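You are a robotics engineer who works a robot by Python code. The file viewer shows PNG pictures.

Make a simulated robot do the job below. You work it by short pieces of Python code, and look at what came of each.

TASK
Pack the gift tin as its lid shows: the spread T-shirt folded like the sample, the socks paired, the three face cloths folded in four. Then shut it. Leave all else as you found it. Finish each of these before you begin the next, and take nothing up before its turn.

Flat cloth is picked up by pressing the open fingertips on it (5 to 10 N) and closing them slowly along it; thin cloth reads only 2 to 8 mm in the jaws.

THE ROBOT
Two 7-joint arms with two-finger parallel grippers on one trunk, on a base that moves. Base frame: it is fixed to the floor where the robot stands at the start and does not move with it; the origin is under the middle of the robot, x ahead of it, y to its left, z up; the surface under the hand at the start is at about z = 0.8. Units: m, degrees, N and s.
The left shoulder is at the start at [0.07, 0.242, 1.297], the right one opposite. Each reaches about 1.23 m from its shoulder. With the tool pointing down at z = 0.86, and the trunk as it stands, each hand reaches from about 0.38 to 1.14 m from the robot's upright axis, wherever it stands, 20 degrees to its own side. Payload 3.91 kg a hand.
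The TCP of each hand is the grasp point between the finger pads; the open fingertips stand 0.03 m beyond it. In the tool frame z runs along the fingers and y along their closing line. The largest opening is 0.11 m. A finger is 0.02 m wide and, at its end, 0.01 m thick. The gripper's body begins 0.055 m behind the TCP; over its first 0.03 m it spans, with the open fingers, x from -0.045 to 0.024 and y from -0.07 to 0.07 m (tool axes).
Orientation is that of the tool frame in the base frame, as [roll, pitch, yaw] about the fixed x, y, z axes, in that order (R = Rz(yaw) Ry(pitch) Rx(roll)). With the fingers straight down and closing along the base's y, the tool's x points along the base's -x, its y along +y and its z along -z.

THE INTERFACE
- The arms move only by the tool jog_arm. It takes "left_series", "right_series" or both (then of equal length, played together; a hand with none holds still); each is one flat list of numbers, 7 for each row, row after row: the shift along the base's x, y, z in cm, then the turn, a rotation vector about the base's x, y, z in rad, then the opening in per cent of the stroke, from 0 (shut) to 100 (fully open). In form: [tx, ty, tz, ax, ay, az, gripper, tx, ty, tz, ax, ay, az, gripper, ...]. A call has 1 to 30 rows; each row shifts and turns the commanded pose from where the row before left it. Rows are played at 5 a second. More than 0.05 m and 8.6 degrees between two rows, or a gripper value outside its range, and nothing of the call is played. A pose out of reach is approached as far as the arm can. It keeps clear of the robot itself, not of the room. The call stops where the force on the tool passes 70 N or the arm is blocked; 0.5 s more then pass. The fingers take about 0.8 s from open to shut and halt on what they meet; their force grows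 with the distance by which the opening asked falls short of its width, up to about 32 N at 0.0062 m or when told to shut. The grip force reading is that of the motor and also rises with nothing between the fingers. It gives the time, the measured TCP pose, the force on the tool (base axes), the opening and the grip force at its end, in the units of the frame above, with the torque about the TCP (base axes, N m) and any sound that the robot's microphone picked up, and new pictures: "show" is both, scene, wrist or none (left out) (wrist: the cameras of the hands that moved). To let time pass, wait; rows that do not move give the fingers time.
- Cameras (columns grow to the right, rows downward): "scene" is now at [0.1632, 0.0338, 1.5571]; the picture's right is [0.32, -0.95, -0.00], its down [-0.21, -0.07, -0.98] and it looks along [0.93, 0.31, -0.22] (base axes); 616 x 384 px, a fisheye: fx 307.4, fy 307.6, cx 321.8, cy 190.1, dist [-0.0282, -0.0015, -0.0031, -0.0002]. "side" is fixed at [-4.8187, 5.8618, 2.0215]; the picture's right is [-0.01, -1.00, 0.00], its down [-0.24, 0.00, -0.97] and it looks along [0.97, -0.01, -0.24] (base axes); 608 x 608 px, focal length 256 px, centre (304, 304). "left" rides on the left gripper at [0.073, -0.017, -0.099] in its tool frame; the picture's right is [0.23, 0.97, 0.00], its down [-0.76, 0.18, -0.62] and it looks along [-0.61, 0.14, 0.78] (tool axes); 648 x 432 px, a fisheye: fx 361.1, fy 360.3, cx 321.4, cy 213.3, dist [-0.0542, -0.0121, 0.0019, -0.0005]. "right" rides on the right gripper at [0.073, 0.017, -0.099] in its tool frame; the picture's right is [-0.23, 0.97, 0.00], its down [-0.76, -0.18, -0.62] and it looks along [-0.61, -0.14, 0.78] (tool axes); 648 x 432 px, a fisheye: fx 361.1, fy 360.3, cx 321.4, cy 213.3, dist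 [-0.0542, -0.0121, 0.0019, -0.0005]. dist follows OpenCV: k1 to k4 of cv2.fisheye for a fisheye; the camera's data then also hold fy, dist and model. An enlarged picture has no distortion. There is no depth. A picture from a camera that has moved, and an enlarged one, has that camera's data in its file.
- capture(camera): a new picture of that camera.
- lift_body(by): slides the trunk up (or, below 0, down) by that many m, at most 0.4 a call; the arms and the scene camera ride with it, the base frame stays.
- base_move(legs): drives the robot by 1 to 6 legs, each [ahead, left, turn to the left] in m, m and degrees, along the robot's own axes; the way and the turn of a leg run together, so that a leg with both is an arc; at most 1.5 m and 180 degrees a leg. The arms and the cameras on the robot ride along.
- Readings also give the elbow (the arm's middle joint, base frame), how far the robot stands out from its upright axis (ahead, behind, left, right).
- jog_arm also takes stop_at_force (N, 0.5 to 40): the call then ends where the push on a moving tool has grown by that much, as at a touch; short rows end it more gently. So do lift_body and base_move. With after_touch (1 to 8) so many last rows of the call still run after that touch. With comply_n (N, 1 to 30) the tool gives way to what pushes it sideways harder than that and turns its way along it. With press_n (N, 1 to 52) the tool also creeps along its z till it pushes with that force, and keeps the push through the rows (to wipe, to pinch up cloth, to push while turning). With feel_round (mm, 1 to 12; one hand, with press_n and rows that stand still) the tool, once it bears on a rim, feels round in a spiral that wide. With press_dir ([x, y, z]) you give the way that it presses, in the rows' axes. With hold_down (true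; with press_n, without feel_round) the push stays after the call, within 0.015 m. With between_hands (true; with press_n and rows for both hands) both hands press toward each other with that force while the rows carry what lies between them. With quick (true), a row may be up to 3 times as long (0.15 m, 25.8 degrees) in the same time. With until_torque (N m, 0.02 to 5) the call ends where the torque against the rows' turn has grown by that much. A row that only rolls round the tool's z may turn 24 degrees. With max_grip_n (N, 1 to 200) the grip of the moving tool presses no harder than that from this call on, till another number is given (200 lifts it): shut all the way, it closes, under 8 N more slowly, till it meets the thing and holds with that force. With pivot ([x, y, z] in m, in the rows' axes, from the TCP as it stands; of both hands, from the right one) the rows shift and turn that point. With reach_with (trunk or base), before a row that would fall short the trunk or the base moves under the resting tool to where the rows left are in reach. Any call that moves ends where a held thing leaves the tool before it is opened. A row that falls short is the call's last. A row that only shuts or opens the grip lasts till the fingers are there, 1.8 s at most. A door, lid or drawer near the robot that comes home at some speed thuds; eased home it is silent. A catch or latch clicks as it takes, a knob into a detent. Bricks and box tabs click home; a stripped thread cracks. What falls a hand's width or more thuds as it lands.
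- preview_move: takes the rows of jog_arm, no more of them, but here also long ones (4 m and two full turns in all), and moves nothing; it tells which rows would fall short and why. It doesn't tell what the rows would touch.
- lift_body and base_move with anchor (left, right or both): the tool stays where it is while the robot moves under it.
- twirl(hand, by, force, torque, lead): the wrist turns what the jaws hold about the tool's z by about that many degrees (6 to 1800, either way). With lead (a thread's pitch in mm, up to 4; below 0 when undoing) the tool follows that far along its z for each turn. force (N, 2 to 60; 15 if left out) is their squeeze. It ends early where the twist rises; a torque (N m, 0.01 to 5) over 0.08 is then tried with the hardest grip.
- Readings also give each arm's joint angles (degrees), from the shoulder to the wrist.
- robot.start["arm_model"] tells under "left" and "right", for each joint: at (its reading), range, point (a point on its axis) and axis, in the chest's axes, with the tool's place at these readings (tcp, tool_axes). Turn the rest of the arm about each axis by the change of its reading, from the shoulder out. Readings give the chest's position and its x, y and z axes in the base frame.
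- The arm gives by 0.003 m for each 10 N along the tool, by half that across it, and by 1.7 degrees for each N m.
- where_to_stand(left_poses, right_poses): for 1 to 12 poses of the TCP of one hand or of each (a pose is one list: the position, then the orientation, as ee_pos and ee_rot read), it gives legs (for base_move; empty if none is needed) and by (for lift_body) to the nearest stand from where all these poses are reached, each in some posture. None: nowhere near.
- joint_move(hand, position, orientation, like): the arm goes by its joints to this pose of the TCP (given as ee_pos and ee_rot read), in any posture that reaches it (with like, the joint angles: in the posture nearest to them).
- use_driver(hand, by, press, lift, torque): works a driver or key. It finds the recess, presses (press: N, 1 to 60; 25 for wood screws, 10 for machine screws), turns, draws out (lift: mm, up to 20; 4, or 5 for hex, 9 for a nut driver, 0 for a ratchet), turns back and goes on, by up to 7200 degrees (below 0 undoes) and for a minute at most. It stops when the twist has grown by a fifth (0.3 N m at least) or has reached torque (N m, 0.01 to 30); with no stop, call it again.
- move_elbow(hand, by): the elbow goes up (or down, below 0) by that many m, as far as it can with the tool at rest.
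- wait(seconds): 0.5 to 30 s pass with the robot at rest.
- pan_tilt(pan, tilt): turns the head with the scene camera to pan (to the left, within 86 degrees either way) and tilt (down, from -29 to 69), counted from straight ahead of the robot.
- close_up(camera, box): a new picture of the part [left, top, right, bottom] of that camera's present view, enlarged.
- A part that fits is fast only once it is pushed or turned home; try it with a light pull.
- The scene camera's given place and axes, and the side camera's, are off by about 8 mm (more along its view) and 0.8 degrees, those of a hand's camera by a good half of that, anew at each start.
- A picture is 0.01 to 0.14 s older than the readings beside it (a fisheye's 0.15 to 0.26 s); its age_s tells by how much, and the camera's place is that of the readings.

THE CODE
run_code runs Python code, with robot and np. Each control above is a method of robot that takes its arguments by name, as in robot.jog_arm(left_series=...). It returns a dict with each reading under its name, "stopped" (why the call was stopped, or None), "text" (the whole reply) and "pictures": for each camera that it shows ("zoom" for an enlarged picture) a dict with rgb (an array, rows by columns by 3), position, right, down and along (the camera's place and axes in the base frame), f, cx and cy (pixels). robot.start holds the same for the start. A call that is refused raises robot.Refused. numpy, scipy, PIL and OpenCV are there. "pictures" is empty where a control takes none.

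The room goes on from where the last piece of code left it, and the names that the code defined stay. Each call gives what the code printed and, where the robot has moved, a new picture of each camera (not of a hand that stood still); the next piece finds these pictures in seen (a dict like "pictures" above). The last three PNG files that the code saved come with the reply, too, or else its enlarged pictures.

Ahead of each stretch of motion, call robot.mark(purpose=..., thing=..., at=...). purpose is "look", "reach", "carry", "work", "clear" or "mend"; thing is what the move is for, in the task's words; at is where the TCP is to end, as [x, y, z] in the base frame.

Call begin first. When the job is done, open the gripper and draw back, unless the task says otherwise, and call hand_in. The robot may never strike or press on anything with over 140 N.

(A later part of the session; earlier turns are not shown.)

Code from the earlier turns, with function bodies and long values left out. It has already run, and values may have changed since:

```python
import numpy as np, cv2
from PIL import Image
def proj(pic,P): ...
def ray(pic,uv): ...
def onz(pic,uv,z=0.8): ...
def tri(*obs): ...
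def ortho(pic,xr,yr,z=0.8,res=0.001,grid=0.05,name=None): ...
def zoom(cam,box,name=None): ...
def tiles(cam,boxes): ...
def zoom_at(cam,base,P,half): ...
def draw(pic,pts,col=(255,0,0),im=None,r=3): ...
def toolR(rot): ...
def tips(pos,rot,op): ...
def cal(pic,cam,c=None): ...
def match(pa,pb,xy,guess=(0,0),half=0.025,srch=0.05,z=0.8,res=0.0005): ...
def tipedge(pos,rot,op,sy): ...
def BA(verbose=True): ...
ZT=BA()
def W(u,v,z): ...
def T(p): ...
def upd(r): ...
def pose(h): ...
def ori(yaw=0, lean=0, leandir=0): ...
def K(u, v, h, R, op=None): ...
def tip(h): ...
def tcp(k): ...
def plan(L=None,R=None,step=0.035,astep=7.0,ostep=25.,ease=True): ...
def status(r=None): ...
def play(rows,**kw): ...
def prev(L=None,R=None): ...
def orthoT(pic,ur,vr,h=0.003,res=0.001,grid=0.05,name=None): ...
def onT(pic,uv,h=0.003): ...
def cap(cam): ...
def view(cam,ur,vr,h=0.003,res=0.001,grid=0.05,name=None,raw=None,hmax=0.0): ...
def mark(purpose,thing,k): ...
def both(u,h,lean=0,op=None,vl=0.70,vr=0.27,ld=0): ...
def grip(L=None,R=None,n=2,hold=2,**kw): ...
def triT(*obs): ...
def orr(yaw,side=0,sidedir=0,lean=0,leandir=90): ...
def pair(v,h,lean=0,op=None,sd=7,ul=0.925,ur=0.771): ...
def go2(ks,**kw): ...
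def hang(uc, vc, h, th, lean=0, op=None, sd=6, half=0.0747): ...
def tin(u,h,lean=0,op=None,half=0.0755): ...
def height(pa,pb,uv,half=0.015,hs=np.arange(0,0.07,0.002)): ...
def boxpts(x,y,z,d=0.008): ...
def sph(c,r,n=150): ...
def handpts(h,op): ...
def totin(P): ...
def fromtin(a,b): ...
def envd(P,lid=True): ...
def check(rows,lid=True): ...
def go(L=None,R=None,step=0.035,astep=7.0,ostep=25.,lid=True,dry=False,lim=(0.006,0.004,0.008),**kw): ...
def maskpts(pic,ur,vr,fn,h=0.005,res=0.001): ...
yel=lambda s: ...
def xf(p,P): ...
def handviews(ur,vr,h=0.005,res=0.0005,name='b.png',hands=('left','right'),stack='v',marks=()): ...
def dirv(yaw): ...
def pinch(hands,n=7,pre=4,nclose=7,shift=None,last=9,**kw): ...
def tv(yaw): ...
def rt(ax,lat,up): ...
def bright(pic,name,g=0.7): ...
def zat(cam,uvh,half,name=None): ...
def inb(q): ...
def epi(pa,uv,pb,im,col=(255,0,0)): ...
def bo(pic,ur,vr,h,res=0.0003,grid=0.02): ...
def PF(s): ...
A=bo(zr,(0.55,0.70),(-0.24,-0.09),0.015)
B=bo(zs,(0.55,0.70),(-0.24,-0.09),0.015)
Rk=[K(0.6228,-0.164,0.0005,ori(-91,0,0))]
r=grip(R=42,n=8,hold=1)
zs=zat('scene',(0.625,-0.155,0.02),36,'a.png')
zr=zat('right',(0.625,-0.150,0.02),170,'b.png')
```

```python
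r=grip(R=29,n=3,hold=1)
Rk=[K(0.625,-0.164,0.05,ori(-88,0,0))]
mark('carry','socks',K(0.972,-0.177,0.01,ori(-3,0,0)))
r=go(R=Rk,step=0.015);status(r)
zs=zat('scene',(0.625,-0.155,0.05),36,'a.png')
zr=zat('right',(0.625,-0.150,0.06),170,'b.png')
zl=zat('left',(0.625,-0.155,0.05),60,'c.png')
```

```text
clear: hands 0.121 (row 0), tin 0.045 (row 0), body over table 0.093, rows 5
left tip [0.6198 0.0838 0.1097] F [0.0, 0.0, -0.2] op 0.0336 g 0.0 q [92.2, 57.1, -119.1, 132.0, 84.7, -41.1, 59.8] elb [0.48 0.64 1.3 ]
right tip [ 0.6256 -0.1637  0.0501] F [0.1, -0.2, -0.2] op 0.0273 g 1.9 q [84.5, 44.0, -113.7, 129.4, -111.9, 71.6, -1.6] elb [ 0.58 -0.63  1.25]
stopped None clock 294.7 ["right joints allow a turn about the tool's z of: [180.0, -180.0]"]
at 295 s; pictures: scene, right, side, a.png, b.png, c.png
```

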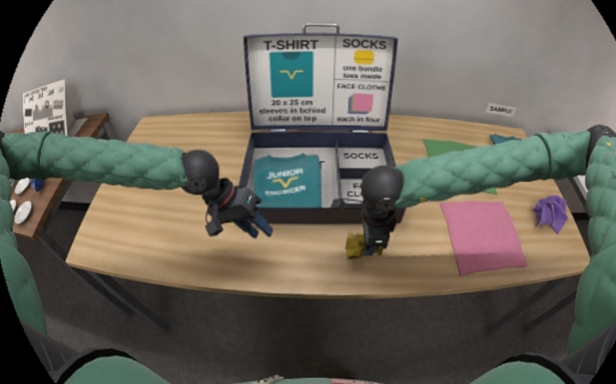

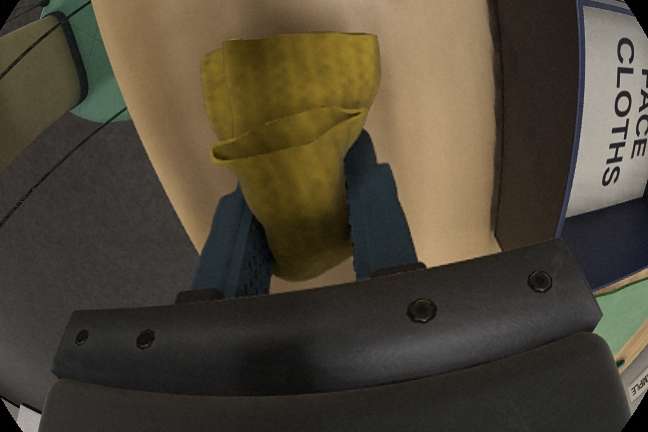

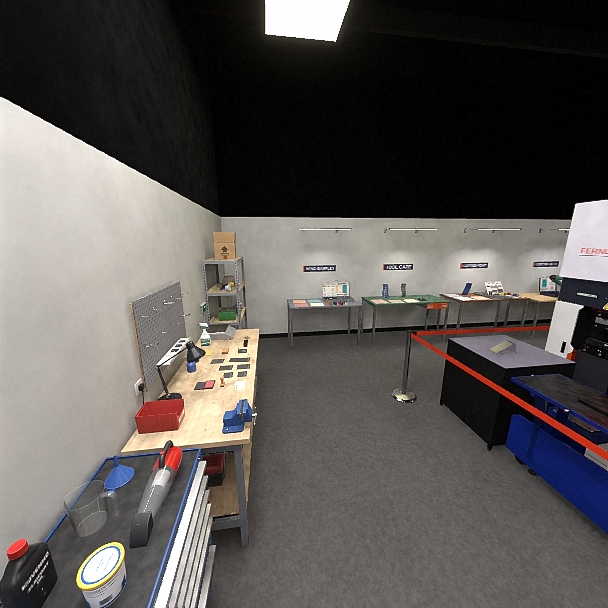

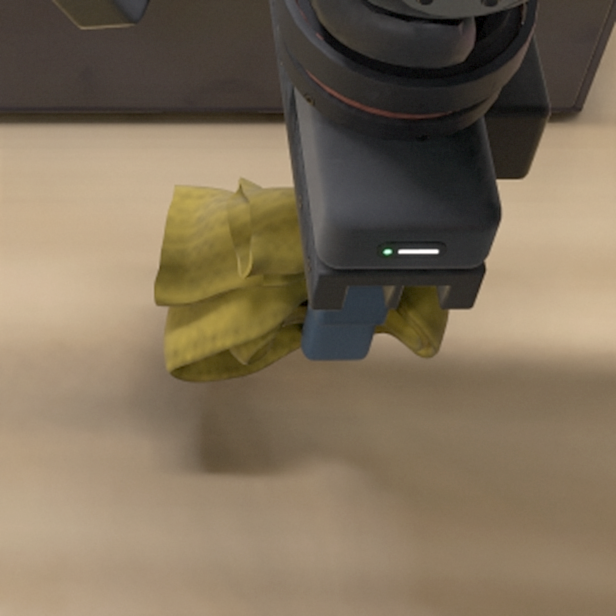

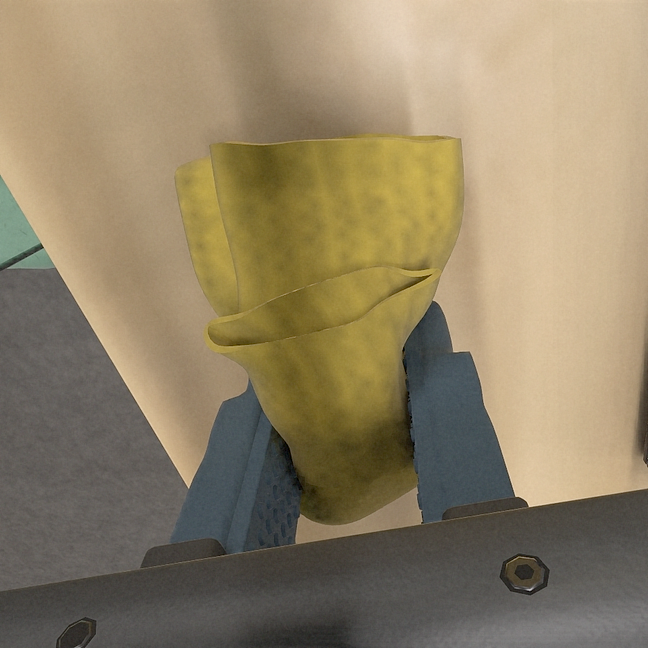

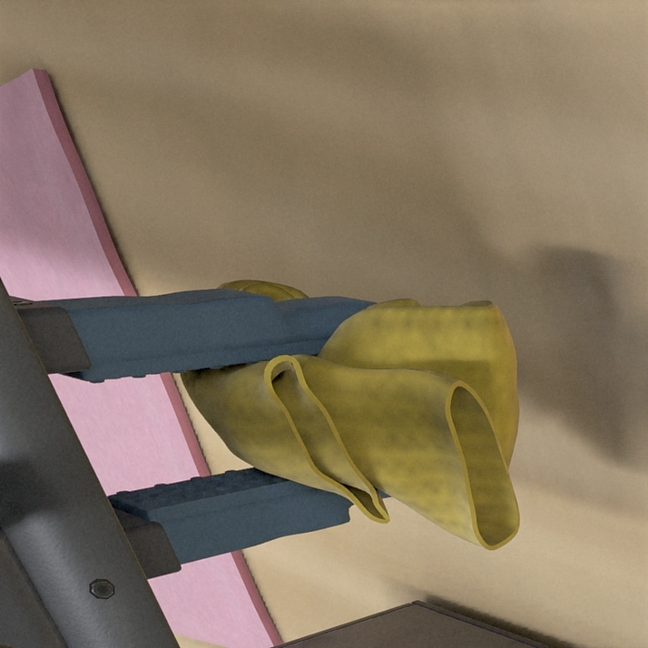

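```python
R0=ori(-89,0,0)
Rk=[K(0.645,-0.168,0.112,R0),K(0.80,-0.185,0.125,R0),K(0.945,-0.196,0.112,R0),K(0.966,-0.198,0.060,R0),K(0.966,-0.198,0.008,R0)]
go(R=Rk,dry=True);prev(None,Rk)
mark('carry','socks',Rk[-1])
r=go(R=Rk,step=np.array([0.025,0.035,0.035,0.02,0.014]));status(r)
zs=zat('scene',(0.97,-0.18,0.03),36,'a.png')
zr=zat('right',(0.97,-0.18,0.02),170,'b.png')
```

```text
clear: hands 0.124 (row 0), tin 0.025 (row 15), body over table 0.093, rows 16
every row is in reach
clear: hands 0.124 (row 0), tin 0.025 (row 19), body over table 0.093, rows 20
left tip [0.6198 0.0841 0.1096] F [0.0, 0.3, 0.1] op 0.0336 g 0.0 q [92.6, 57.1, -119.5, 132.2, 84.5, -40.9, 60.1] elb [0.48 0.64 1.3 ]
right tip [ 0.9656 -0.1985  0.0075] F [0.2, 0.1, 0.4] op 0.0273 g 1.7 q [82.7, 32.3, -107.7, 82.5, -94.3, 67.4, -38.3] elb [ 0.64 -0.54  1.23]
stopped None clock 299.2 ["right joints allow a turn about the tool's z of: [210.0, -130.0]"]
at 299 s; pictures: scene, right, side, a.png, b.png
```

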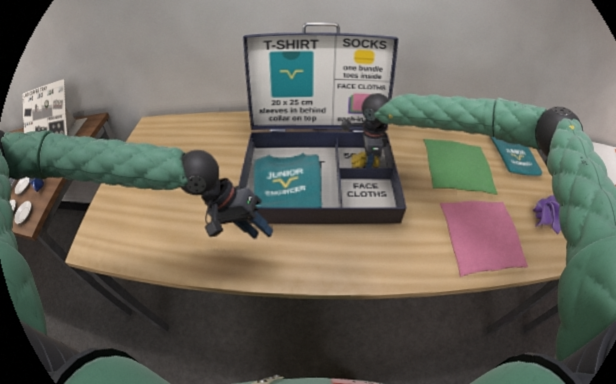

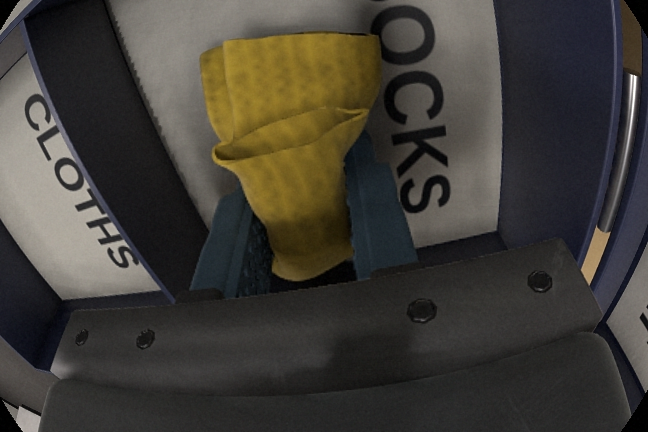

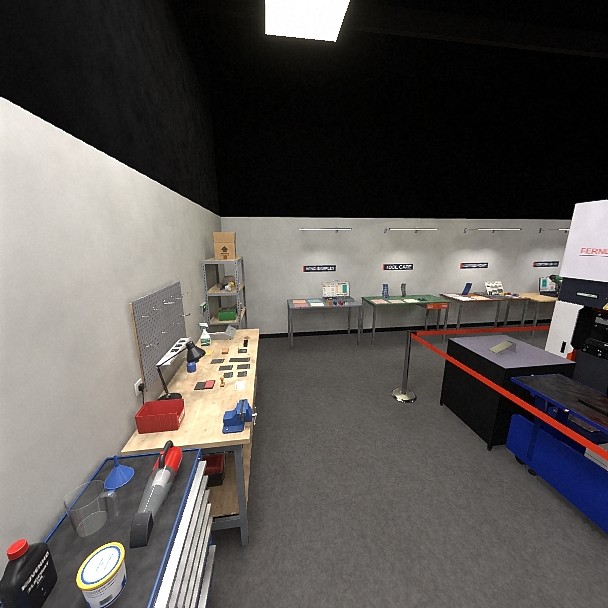

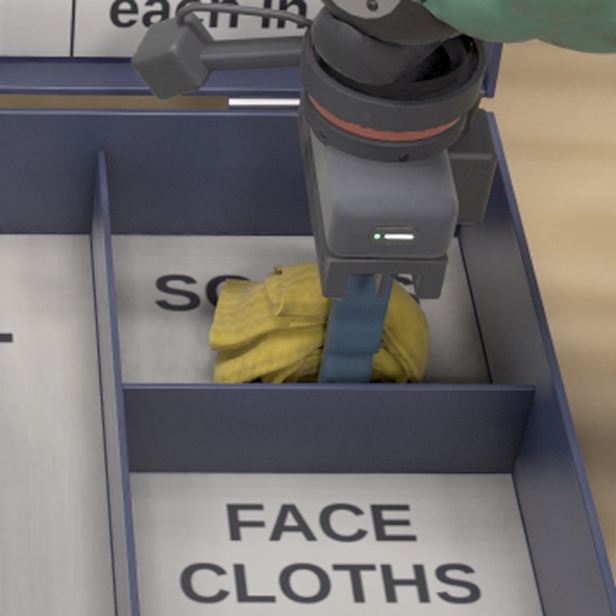

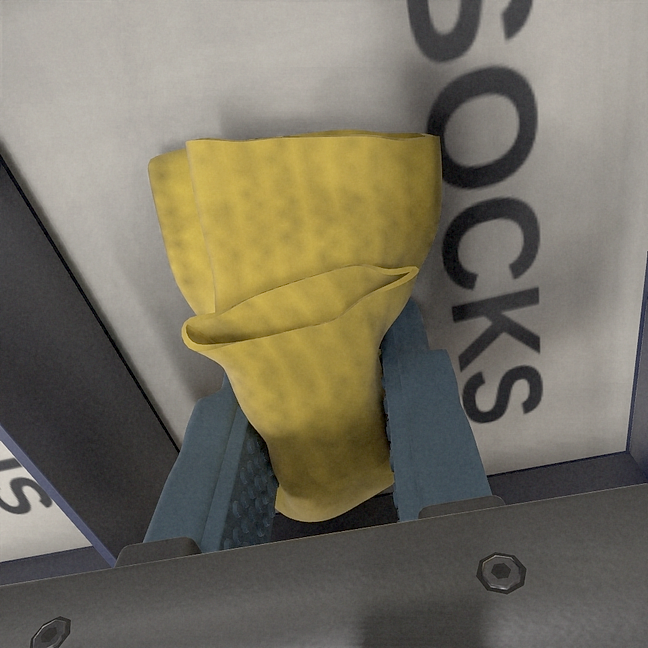

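```python
Rk=[K(0.972,-0.198,0.007,R0,78)]
mark('clear','socks',K(0.95,-0.198,0.11,R0))
r=go(R=Rk,ostep=7);status(r)
zs=zat('scene',(0.97,-0.18,0.03),30,'a.png')
zr=zat('right',(0.97,-0.18,0.02),170,'b.png')
```

```text
clear: hands 0.359 (row 0), tin 0.011 (row 8), body over table 0.092, rows 9
left tip [0.6198 0.0841 0.1095] F [0.1, 0.1, -0.1] op 0.0336 g 0.1 q [92.6, 57.1, -119.5, 132.2, 84.5, -40.9, 60.1] elb [0.49 0.64 1.3 ]
right tip [ 0.9717 -0.1977  0.0066] F [0.1, -0.3, 0.3] op 0.0785 g 0.0 q [82.5, 31.7, -107.4, 81.1, -93.5, 67.8, -39.4] elb [ 0.65 -0.54  1.23]
stopped None clock 312.4 ["right joints allow a turn about the tool's z of: [210.0, -130.0]"]
at 312 s; pictures: scene, right, side, a.png, b.png
```

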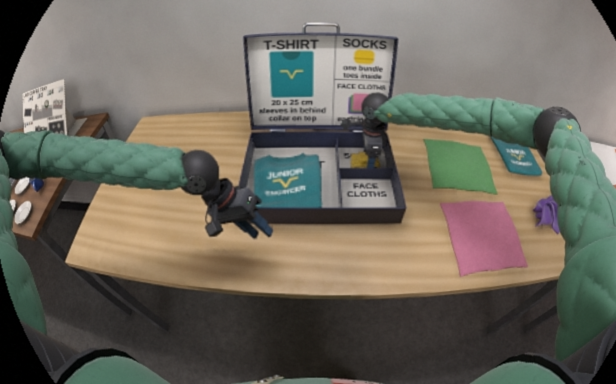

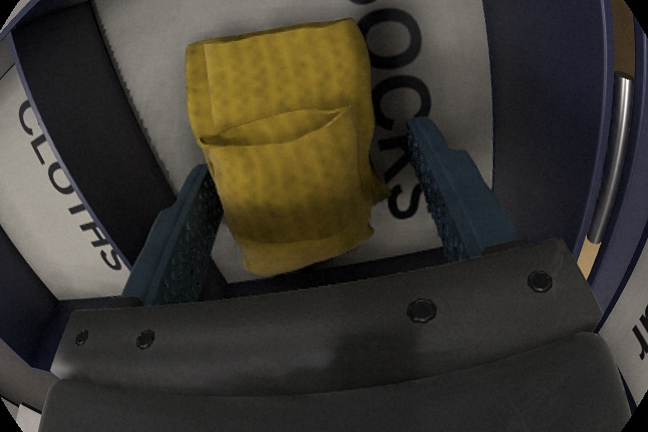

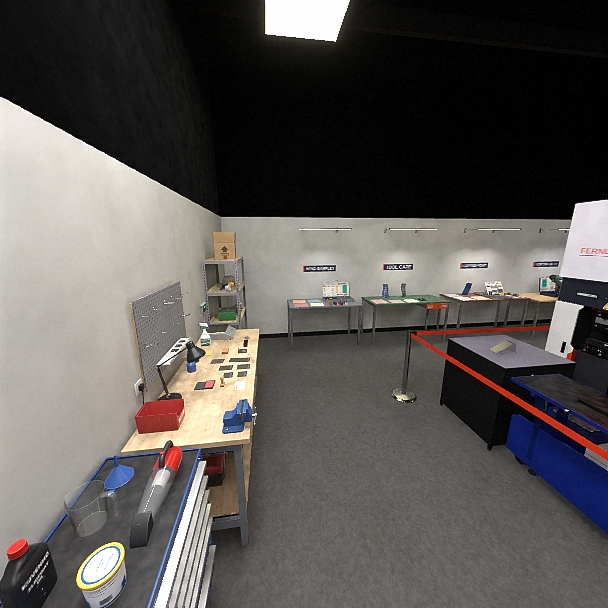

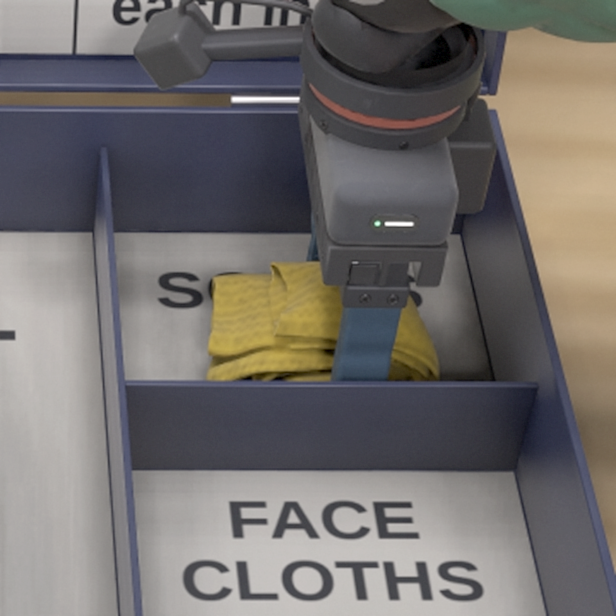

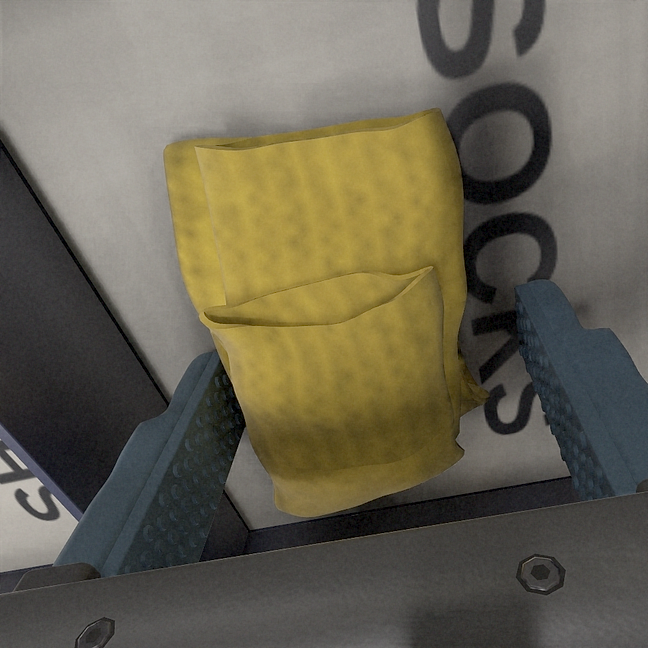

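```python
Rk=[K(0.968,-0.198,0.035,R0),K(0.962,-0.205,0.10,R0)]
r=go(R=Rk,step=np.array([0.012,0.025]));status(r)
zs=zat('scene',(0.97,-0.18,0.03),30,'a.png')
zr=zat('right',(0.97,-0.185,0.02),100,'b.png')
A=bo(zr,(0.89,1.05),(-0.28,-0.09),0.02)
Image.fromarray(A).save('c.png')
```

```text
clear: hands 0.356 (row 4), tin 0.007 (row 2), body over table 0.095, rows 7
left tip [0.6198 0.0841 0.1095] F [0.0, 0.1, -0.1] op 0.0336 g 0.1 q [92.6, 57.1, -119.5, 132.2, 84.6, -40.9, 60.0] elb [0.48 0.64 1.3 ]
right tip [ 0.962  -0.2044  0.1   ] F [0.2, 0.2, 0.2] op 0.0785 g 0.0 q [88.4, 35.1, -106.1, 87.7, -91.1, 72.6, -37.5] elb [ 0.64 -0.57  1.28]
stopped None clock 314.2 ["right joints allow a turn about the tool's z of: [210.0, -130.0]"]
at 314 s; pictures: scene, right, side, a.png, b.png, c.png
```

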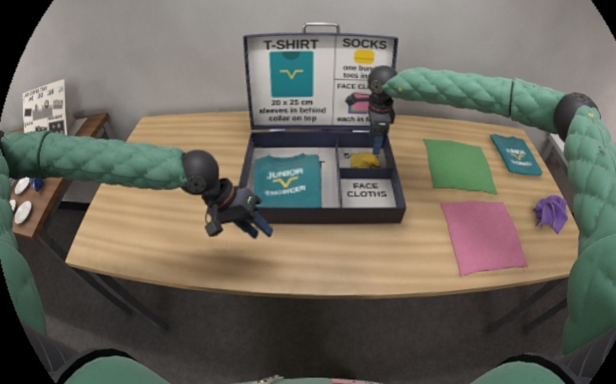

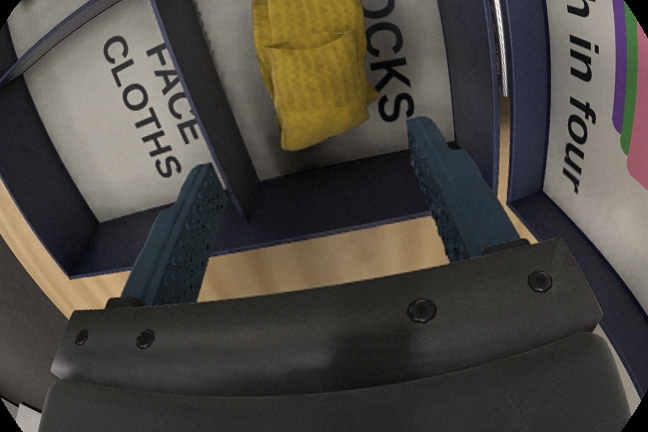

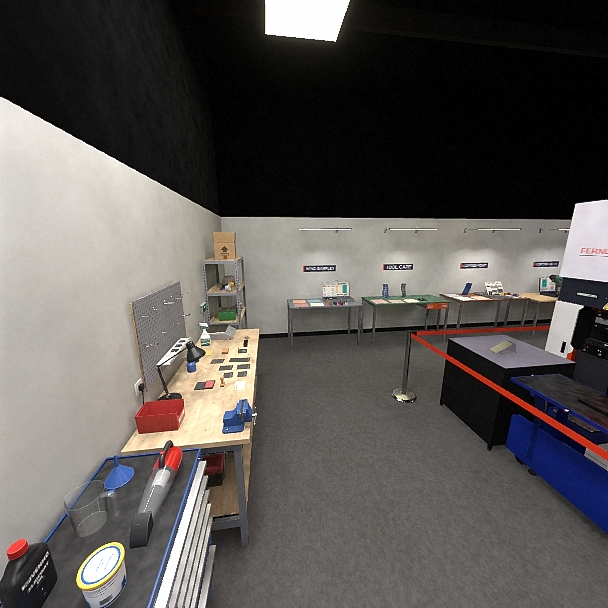

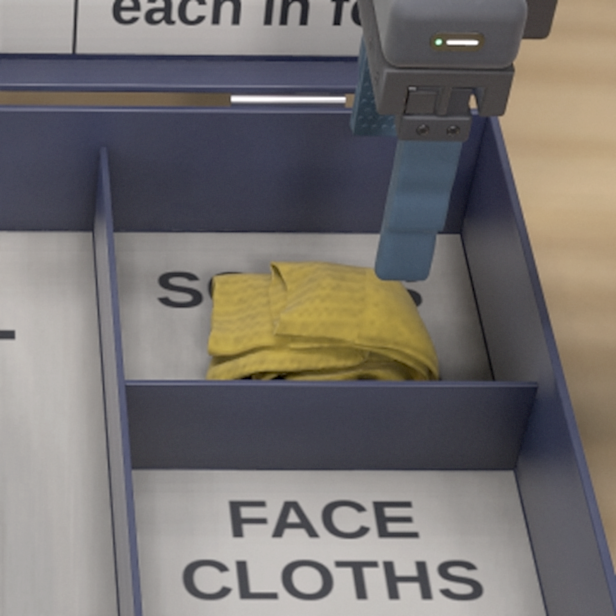

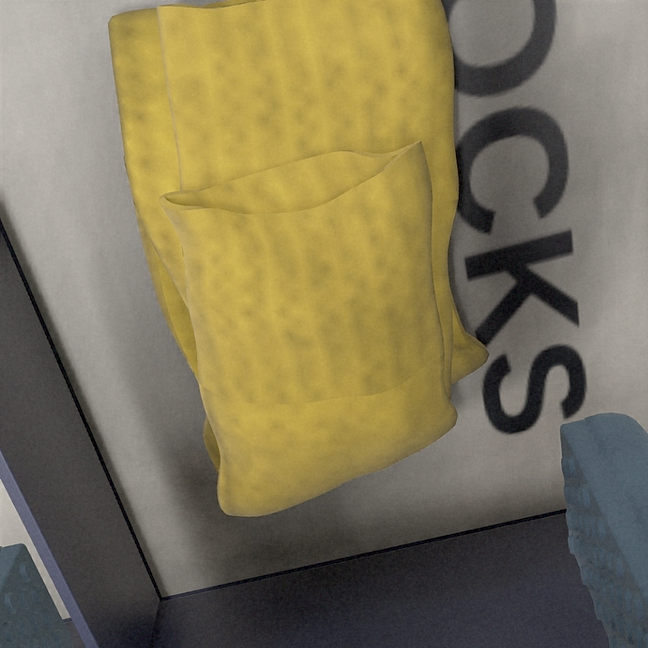

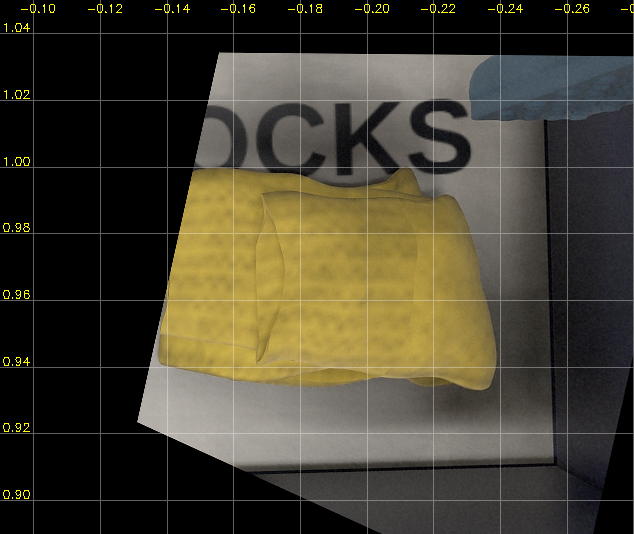

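```python
Rk=[K(0.88,-0.24,0.135,ori(-85,0,0),60),K(0.72,-0.30,0.16,ori(-80,0,0),40)]
mark('clear','socks',Rk[-1])
r=go(R=Rk,step=0.04);status(r)
z=view('scene',(0.52,1.25),(-1.05,-0.35),h=0.002,res=0.001,grid=0.05,name='b.png')
robot.mark(purpose='look',thing='face cloths',at=[float(x) for x in pose('right')[0]])
r=upd(robot.pan_tilt(pan=-60,tilt=52))
bright(cap('scene'),'a.png')
print(r['text'])
```

```text
clear: hands 0.282 (row 8), tin 0.050 (row 0), body over table 0.193, rows 9
left tip [0.6198 0.083  0.1095] F [-0.1, 0.1, -0.1] op 0.0336 g 0.1 q [92.5, 57.0, -119.5, 131.9, 84.7, -40.8, 59.8] elb [0.49 0.64 1.3 ]
right tip [ 0.7195 -0.3002  0.1608] F [0.0, -0.1, 0.3] op 0.0417 g 0.0 q [94.6, 58.9, -109.4, 124.7, -97.7, 75.6, -33.1] elb [ 0.48 -0.73  1.31]
stopped None clock 317.2 ["right joints allow a turn about the tool's z of: [200.0, -140.0]"]
clock: 318.9
left_ee_pos: [0.6027, 0.1792, 0.9377]
left_ee_rot: [-150.1, 2.4, 178.3]
left_force: [-0.2, 0.1, 0.1]
left_wrist_torque: [0.0, -0.02, 0.01]
left_opening: 0.0336
left_gripper_force: 0.1
left_joint angles: [92.5, 57.0, -119.5, 131.9, 84.7, -40.8, 59.8]
left_elbow: [0.398, 0.695, 1.297]
right_ee_pos: [0.7527, -0.2026, 0.9929]
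right_ee_rot: [179.7, 0.0, 107.6]
right_force: [0.0, 0.0, 0.3]
right_wrist_torque: [0.0, 0.01, -0.02]
right_opening: 0.0417
right_gripper_force: 0.2
right_joint angles: [94.6, 58.9, -109.4, 124.7, -97.7, 75.6, -33.1]
right_elbow: [0.577, -0.659, 1.314]
trunk travel left (down, up): [-0.746, 0.194]
robot x, y, heading: [0.1049, -0.033, 7.9]
stands out: [0.68, 0.27, 0.77, 0.78]
chest position: [0.1149, -0.0309, 1.3009]
chest axes: [[0.9901, 0.1403, -0.0082], [-0.1403, 0.9901, 0.0002], [0.0081, 0.0009, 1.0]]
head pan, tilt: [-60.0, 52.0]
at 319 s; pictures: scene, right, side, b.png, a.png
```

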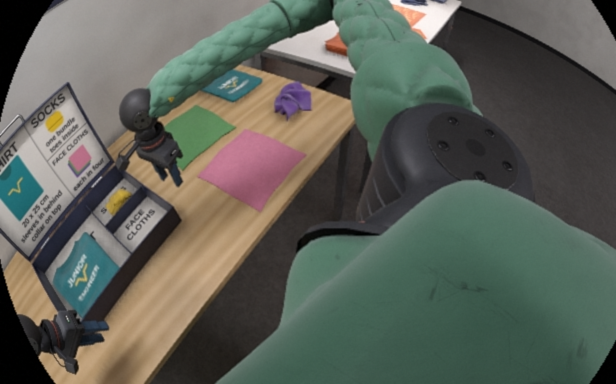

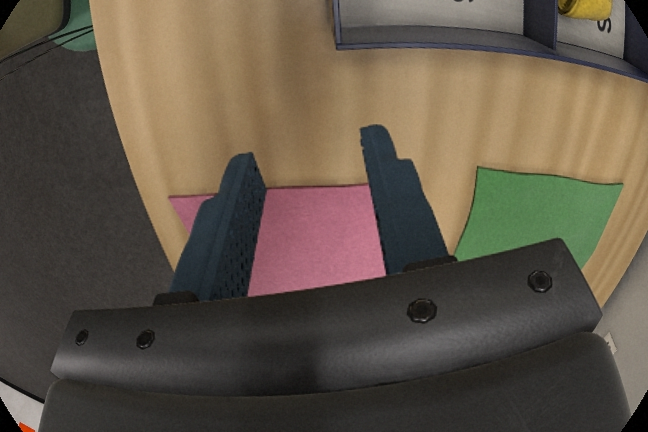

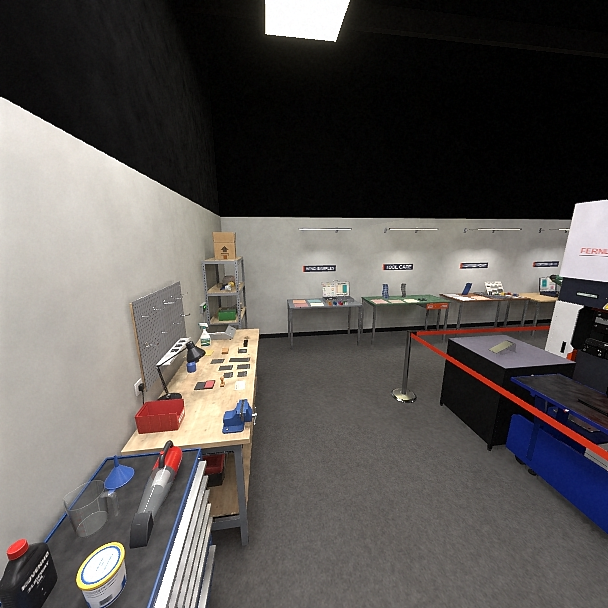

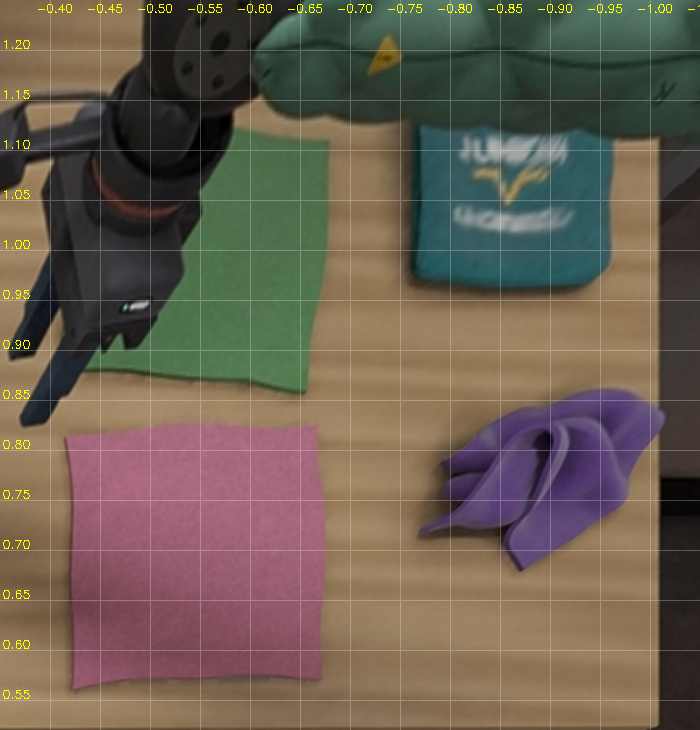

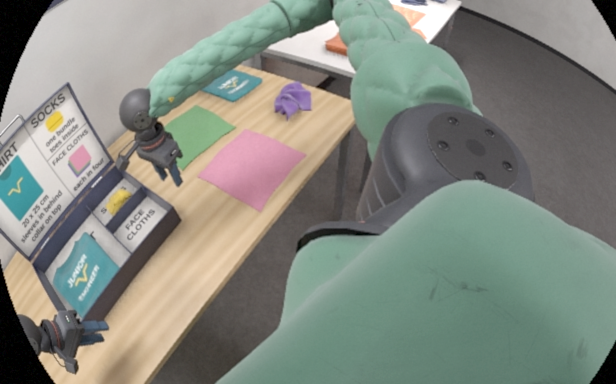

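```python
zp0=zat('scene',(0.76,-0.88,0.02),32,'c.png')
robot.mark(purpose='reach',thing='face cloths',at=[float(x) for x in W(0.72,-0.86,ZT+0.19)])
r=upd(robot.base_move(legs=[[0,-0.57,0]]));print(r['stopped'],r['robot x, y, heading'])
r=upd(robot.pan_tilt(pan=0,tilt=48));status(r)
print(T(np.array([*r['robot x, y, heading'][:2],0])))
zp1=zat('scene',(0.76,-0.88,0.02),45,'a.png')
zr=zat('right',(0.76,-0.88,0.02),170,'b.png')
```

```text
None [0.1812, -0.5936, 7.4]
left tip [ 0.6238 -0.4888  0.1096] F [0.0, 0.3, -0.1] op 0.0336 g 0.0 q [92.5, 57.0, -119.5, 131.9, 84.6, -40.8, 59.8] elb [0.49 0.06 1.3 ]
right tip [ 0.7219 -0.8719  0.1609] F [-0.2, -0.3, 0.5] op 0.0417 g 0.1 q [94.6, 58.8, -109.4, 124.7, -97.7, 75.6, -33.0] elb [ 0.49 -1.3   1.31]
stopped None clock 324.4 []
[ 0.10105464 -0.61194069  0.        ]
at 324 s; pictures: scene, right, left, side, c.png, a.png, b.png
```

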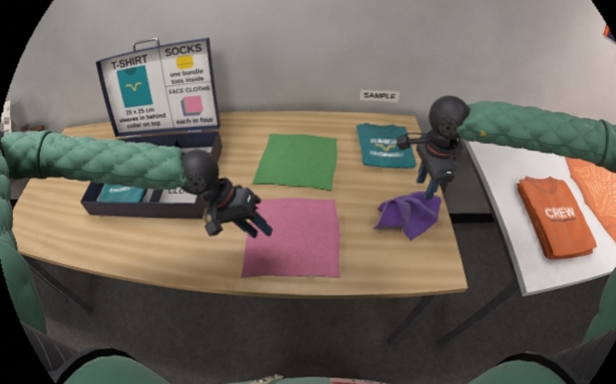

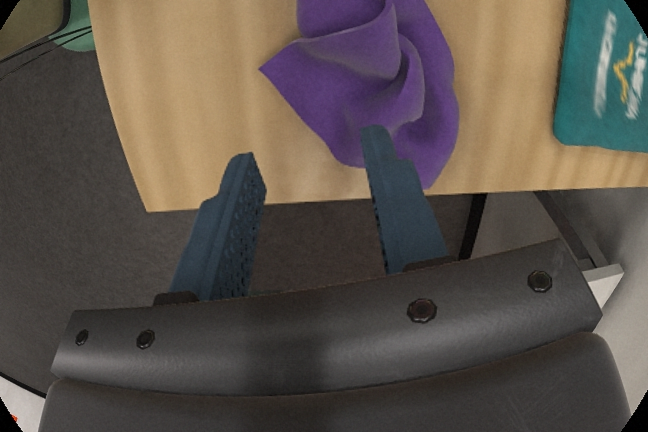

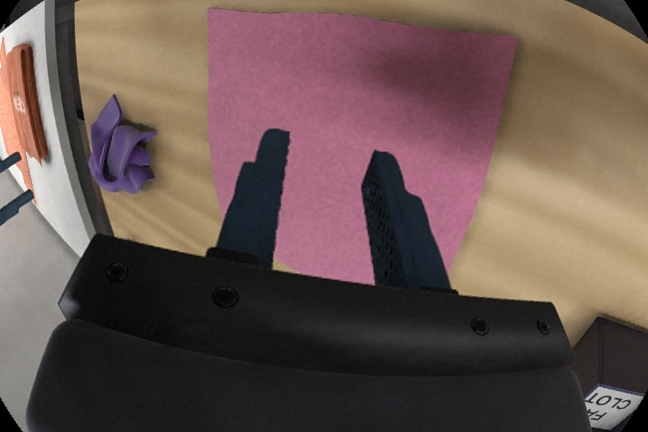

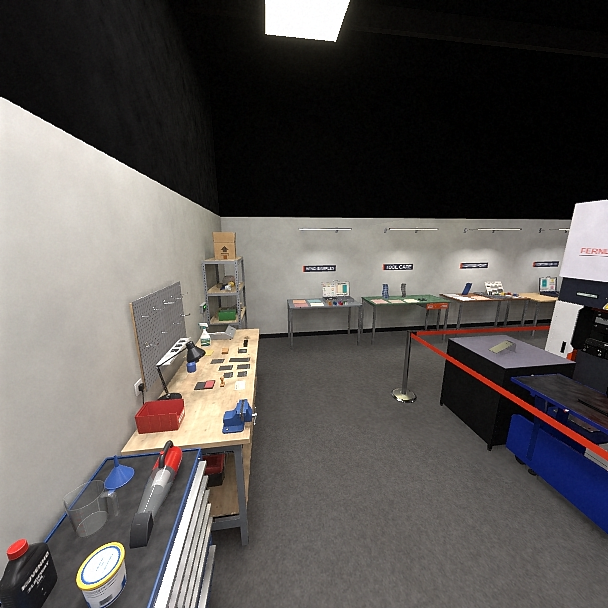

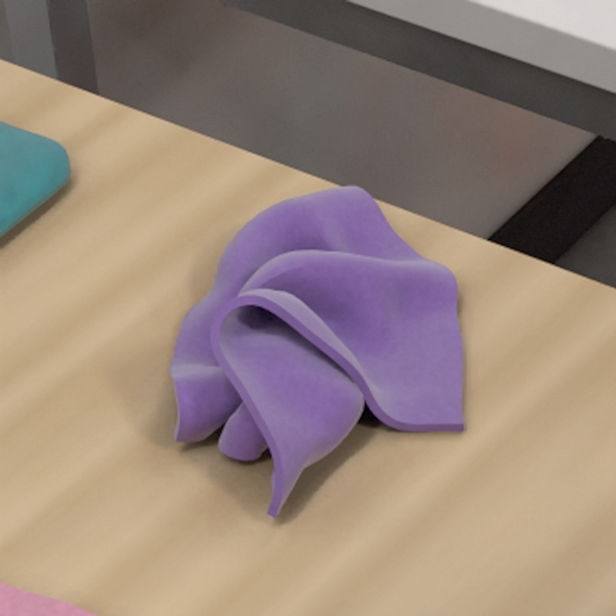

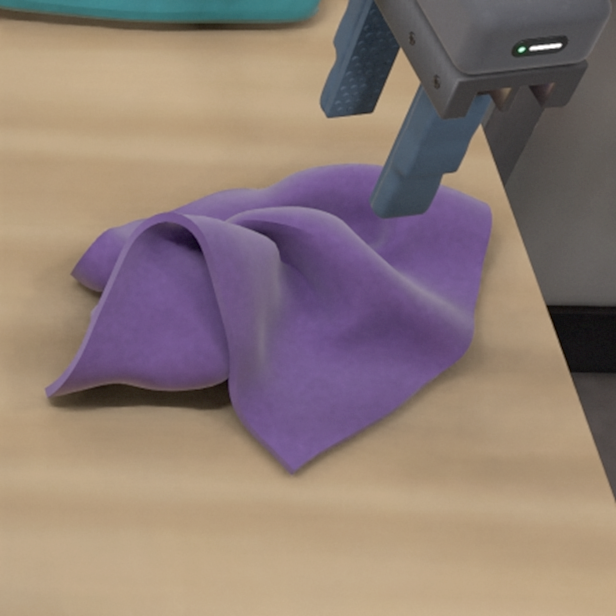

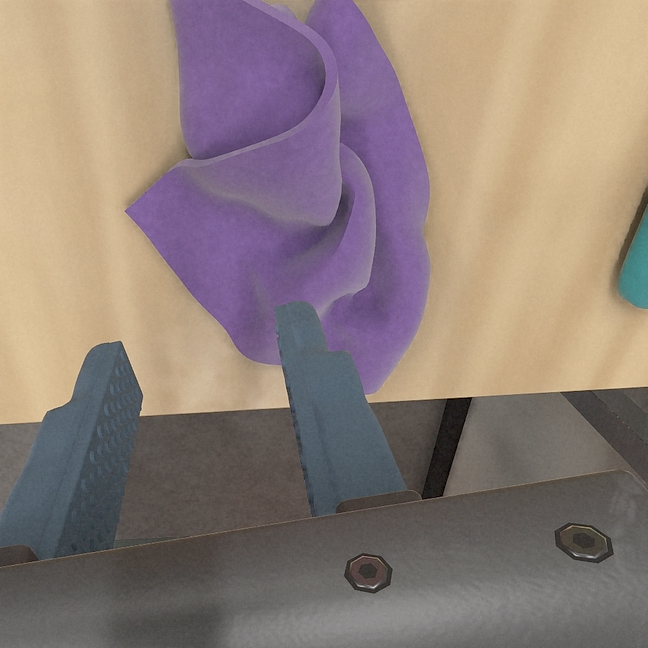

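```python
zl=zat('left',(0.76,-0.86,0.02),60,'a.png')
print('A',triT((zp1,(295,468)),(zr,(126,210))),triT((zp1,(295,468)),(zp0,(465,428))))
print('B',triT((zp1,(47,394)),(zp0,(272,516))))
print('C?',triT((zp1,(72,275)),(zp0,(177,440))))
print('arch',triT((zp1,(168,215)),(zp0,(250,298))))
print('far right',triT((zp1,(490,207)),(zp0,(352,187))))
print('bend',triT((zp1,(232,395)),(zr,(188,160))))
A=bo(zp1,(0.64,0.88),(-1.02,-0.74),0.005,res=0.0005,grid=0.02);B=bo(zl,(0.64,0.88),(-1.02,-0.74),0.005,res=0.0005,grid=0.02)
Image.fromarray(np.hstack([A,B])).save('b.png')
s=cap('scene');orthoT(s,(0.5,1.25),(-1.05,-0.05),0.0,0.001,0.05,'c.png');
```

```text
A (array([ 0.6776, -0.8702,  0.0073]), array([0.0006, 0.0006])) (array([ 0.6768, -0.8717,  0.0044]), array([0.0022, 0.0022]))
B (array([ 0.7128, -0.7657,  0.0079]), array([0.0008, 0.0008]))
C? (array([ 0.7792, -0.7842,  0.0101]), array([0.0006, 0.0006]))
arch (array([ 0.7527, -0.8113,  0.0835]), array([0.0033, 0.0033]))
far right (array([ 0.8179, -0.9898,  0.0198]), array([0.0008, 0.0008]))
bend (array([ 0.7128, -0.848 ,  0.0112]), array([0.0004, 0.0004]))
at 324 s; pictures: a.png, b.png, c.png
```

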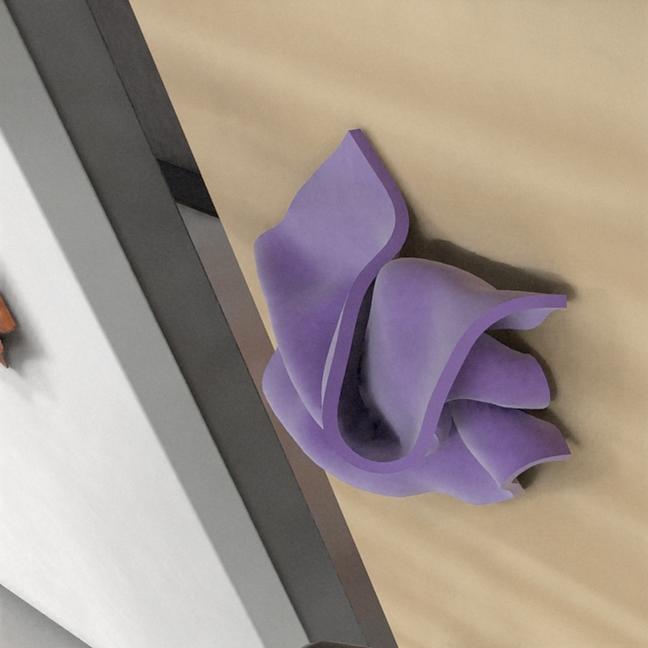

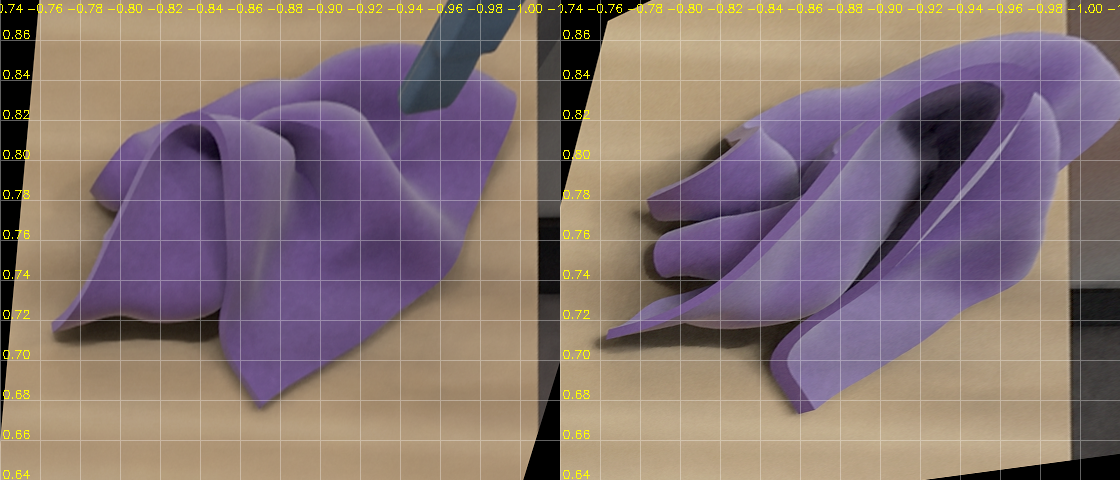

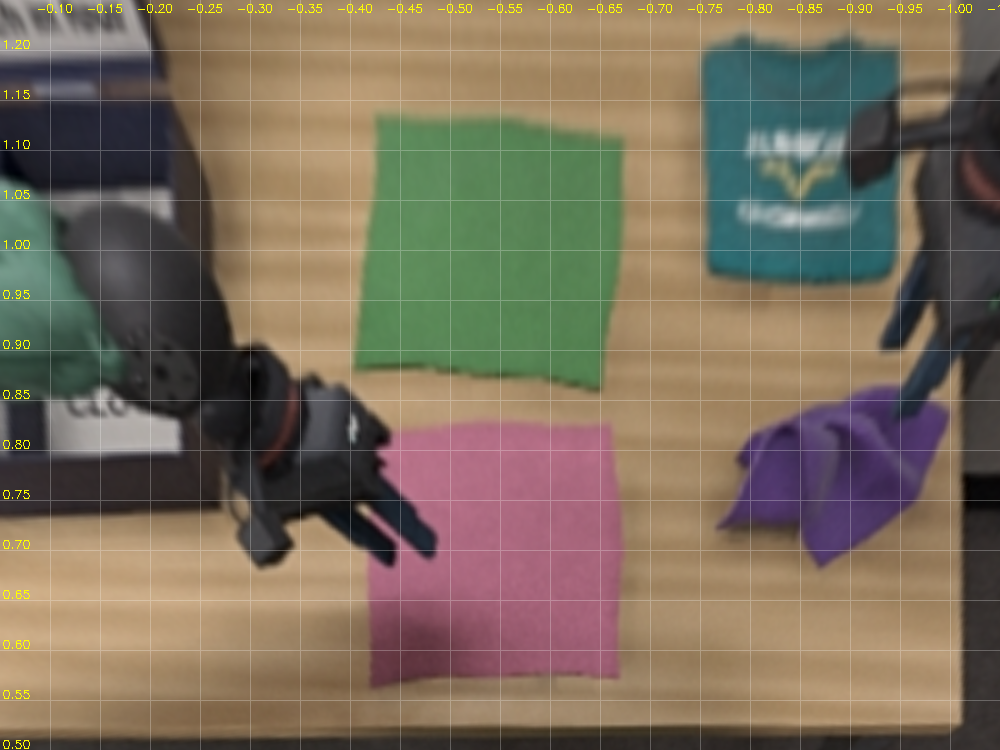

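```python
RL=ori(-90,35,90);RR=ori(-100,12,260)
Lk=[K(0.68,-0.63,0.10,ori(-55,32,90),30),K(0.717,-0.752,0.055,RL,30)]
Rk=[K(0.70,-0.875,0.12,ori(-90,8,265),42),K(0.686,-0.873,0.045,RR,42)]
go(L=Lk,R=Rk,dry=True);prev(Lk,Rk)
```

```text
clear: hands 0.073 (row 13), tin 0.166 (row 0), body over table 0.098, rows 14
every row is in reach
at 324 s; pictures: scene, side
```

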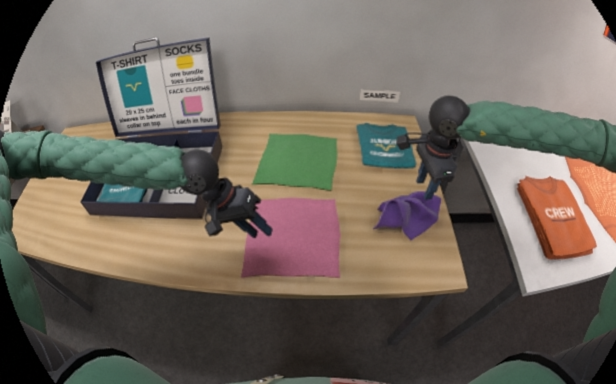

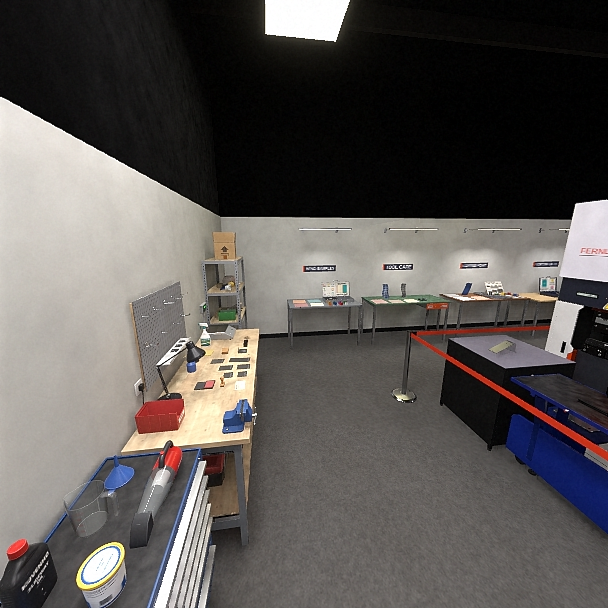

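```python
mark('reach','purple face cloth',K(0.70,-0.873,0.0,RR))
r=go(L=Lk,R=Rk,step=0.035,astep=7.5);status(r)
zs=zat('scene',(0.72,-0.82,0.02),36,'a.png')
zl=zat('left',(0.725,-0.785,0.02),110,'b.png')
zr=zat('right',(0.705,-0.86,0.005),130,'c.png')
```

```text
clear: hands 0.073 (row 12), tin 0.167 (row 0), body over table 0.098, rows 13
left tip [ 0.7179 -0.7511  0.0553] F [-0.1, 0.0, -0.2] op 0.0306 g 0.0 q [88.2, 24.3, -118.3, 111.6, 75.0, -28.9, 2.0] elb [ 0.68 -0.18  1.27]
right tip [ 0.6855 -0.8744  0.0449] F [-0.1, 0.2, 0.0] op 0.0417 g 0.0 q [82.5, 63.3, -111.2, 124.5, -106.7, 57.9, -15.8] elb [ 0.44 -1.32  1.26]
stopped None clock 328.0 ["left joints allow a turn about the tool's z of: [330.0, -180.0]", "right joints allow a turn about the tool's z of: [190.0, -160.0]"]
at 328 s; pictures: scene, right, left, side, a.png, b.png, c.png
```

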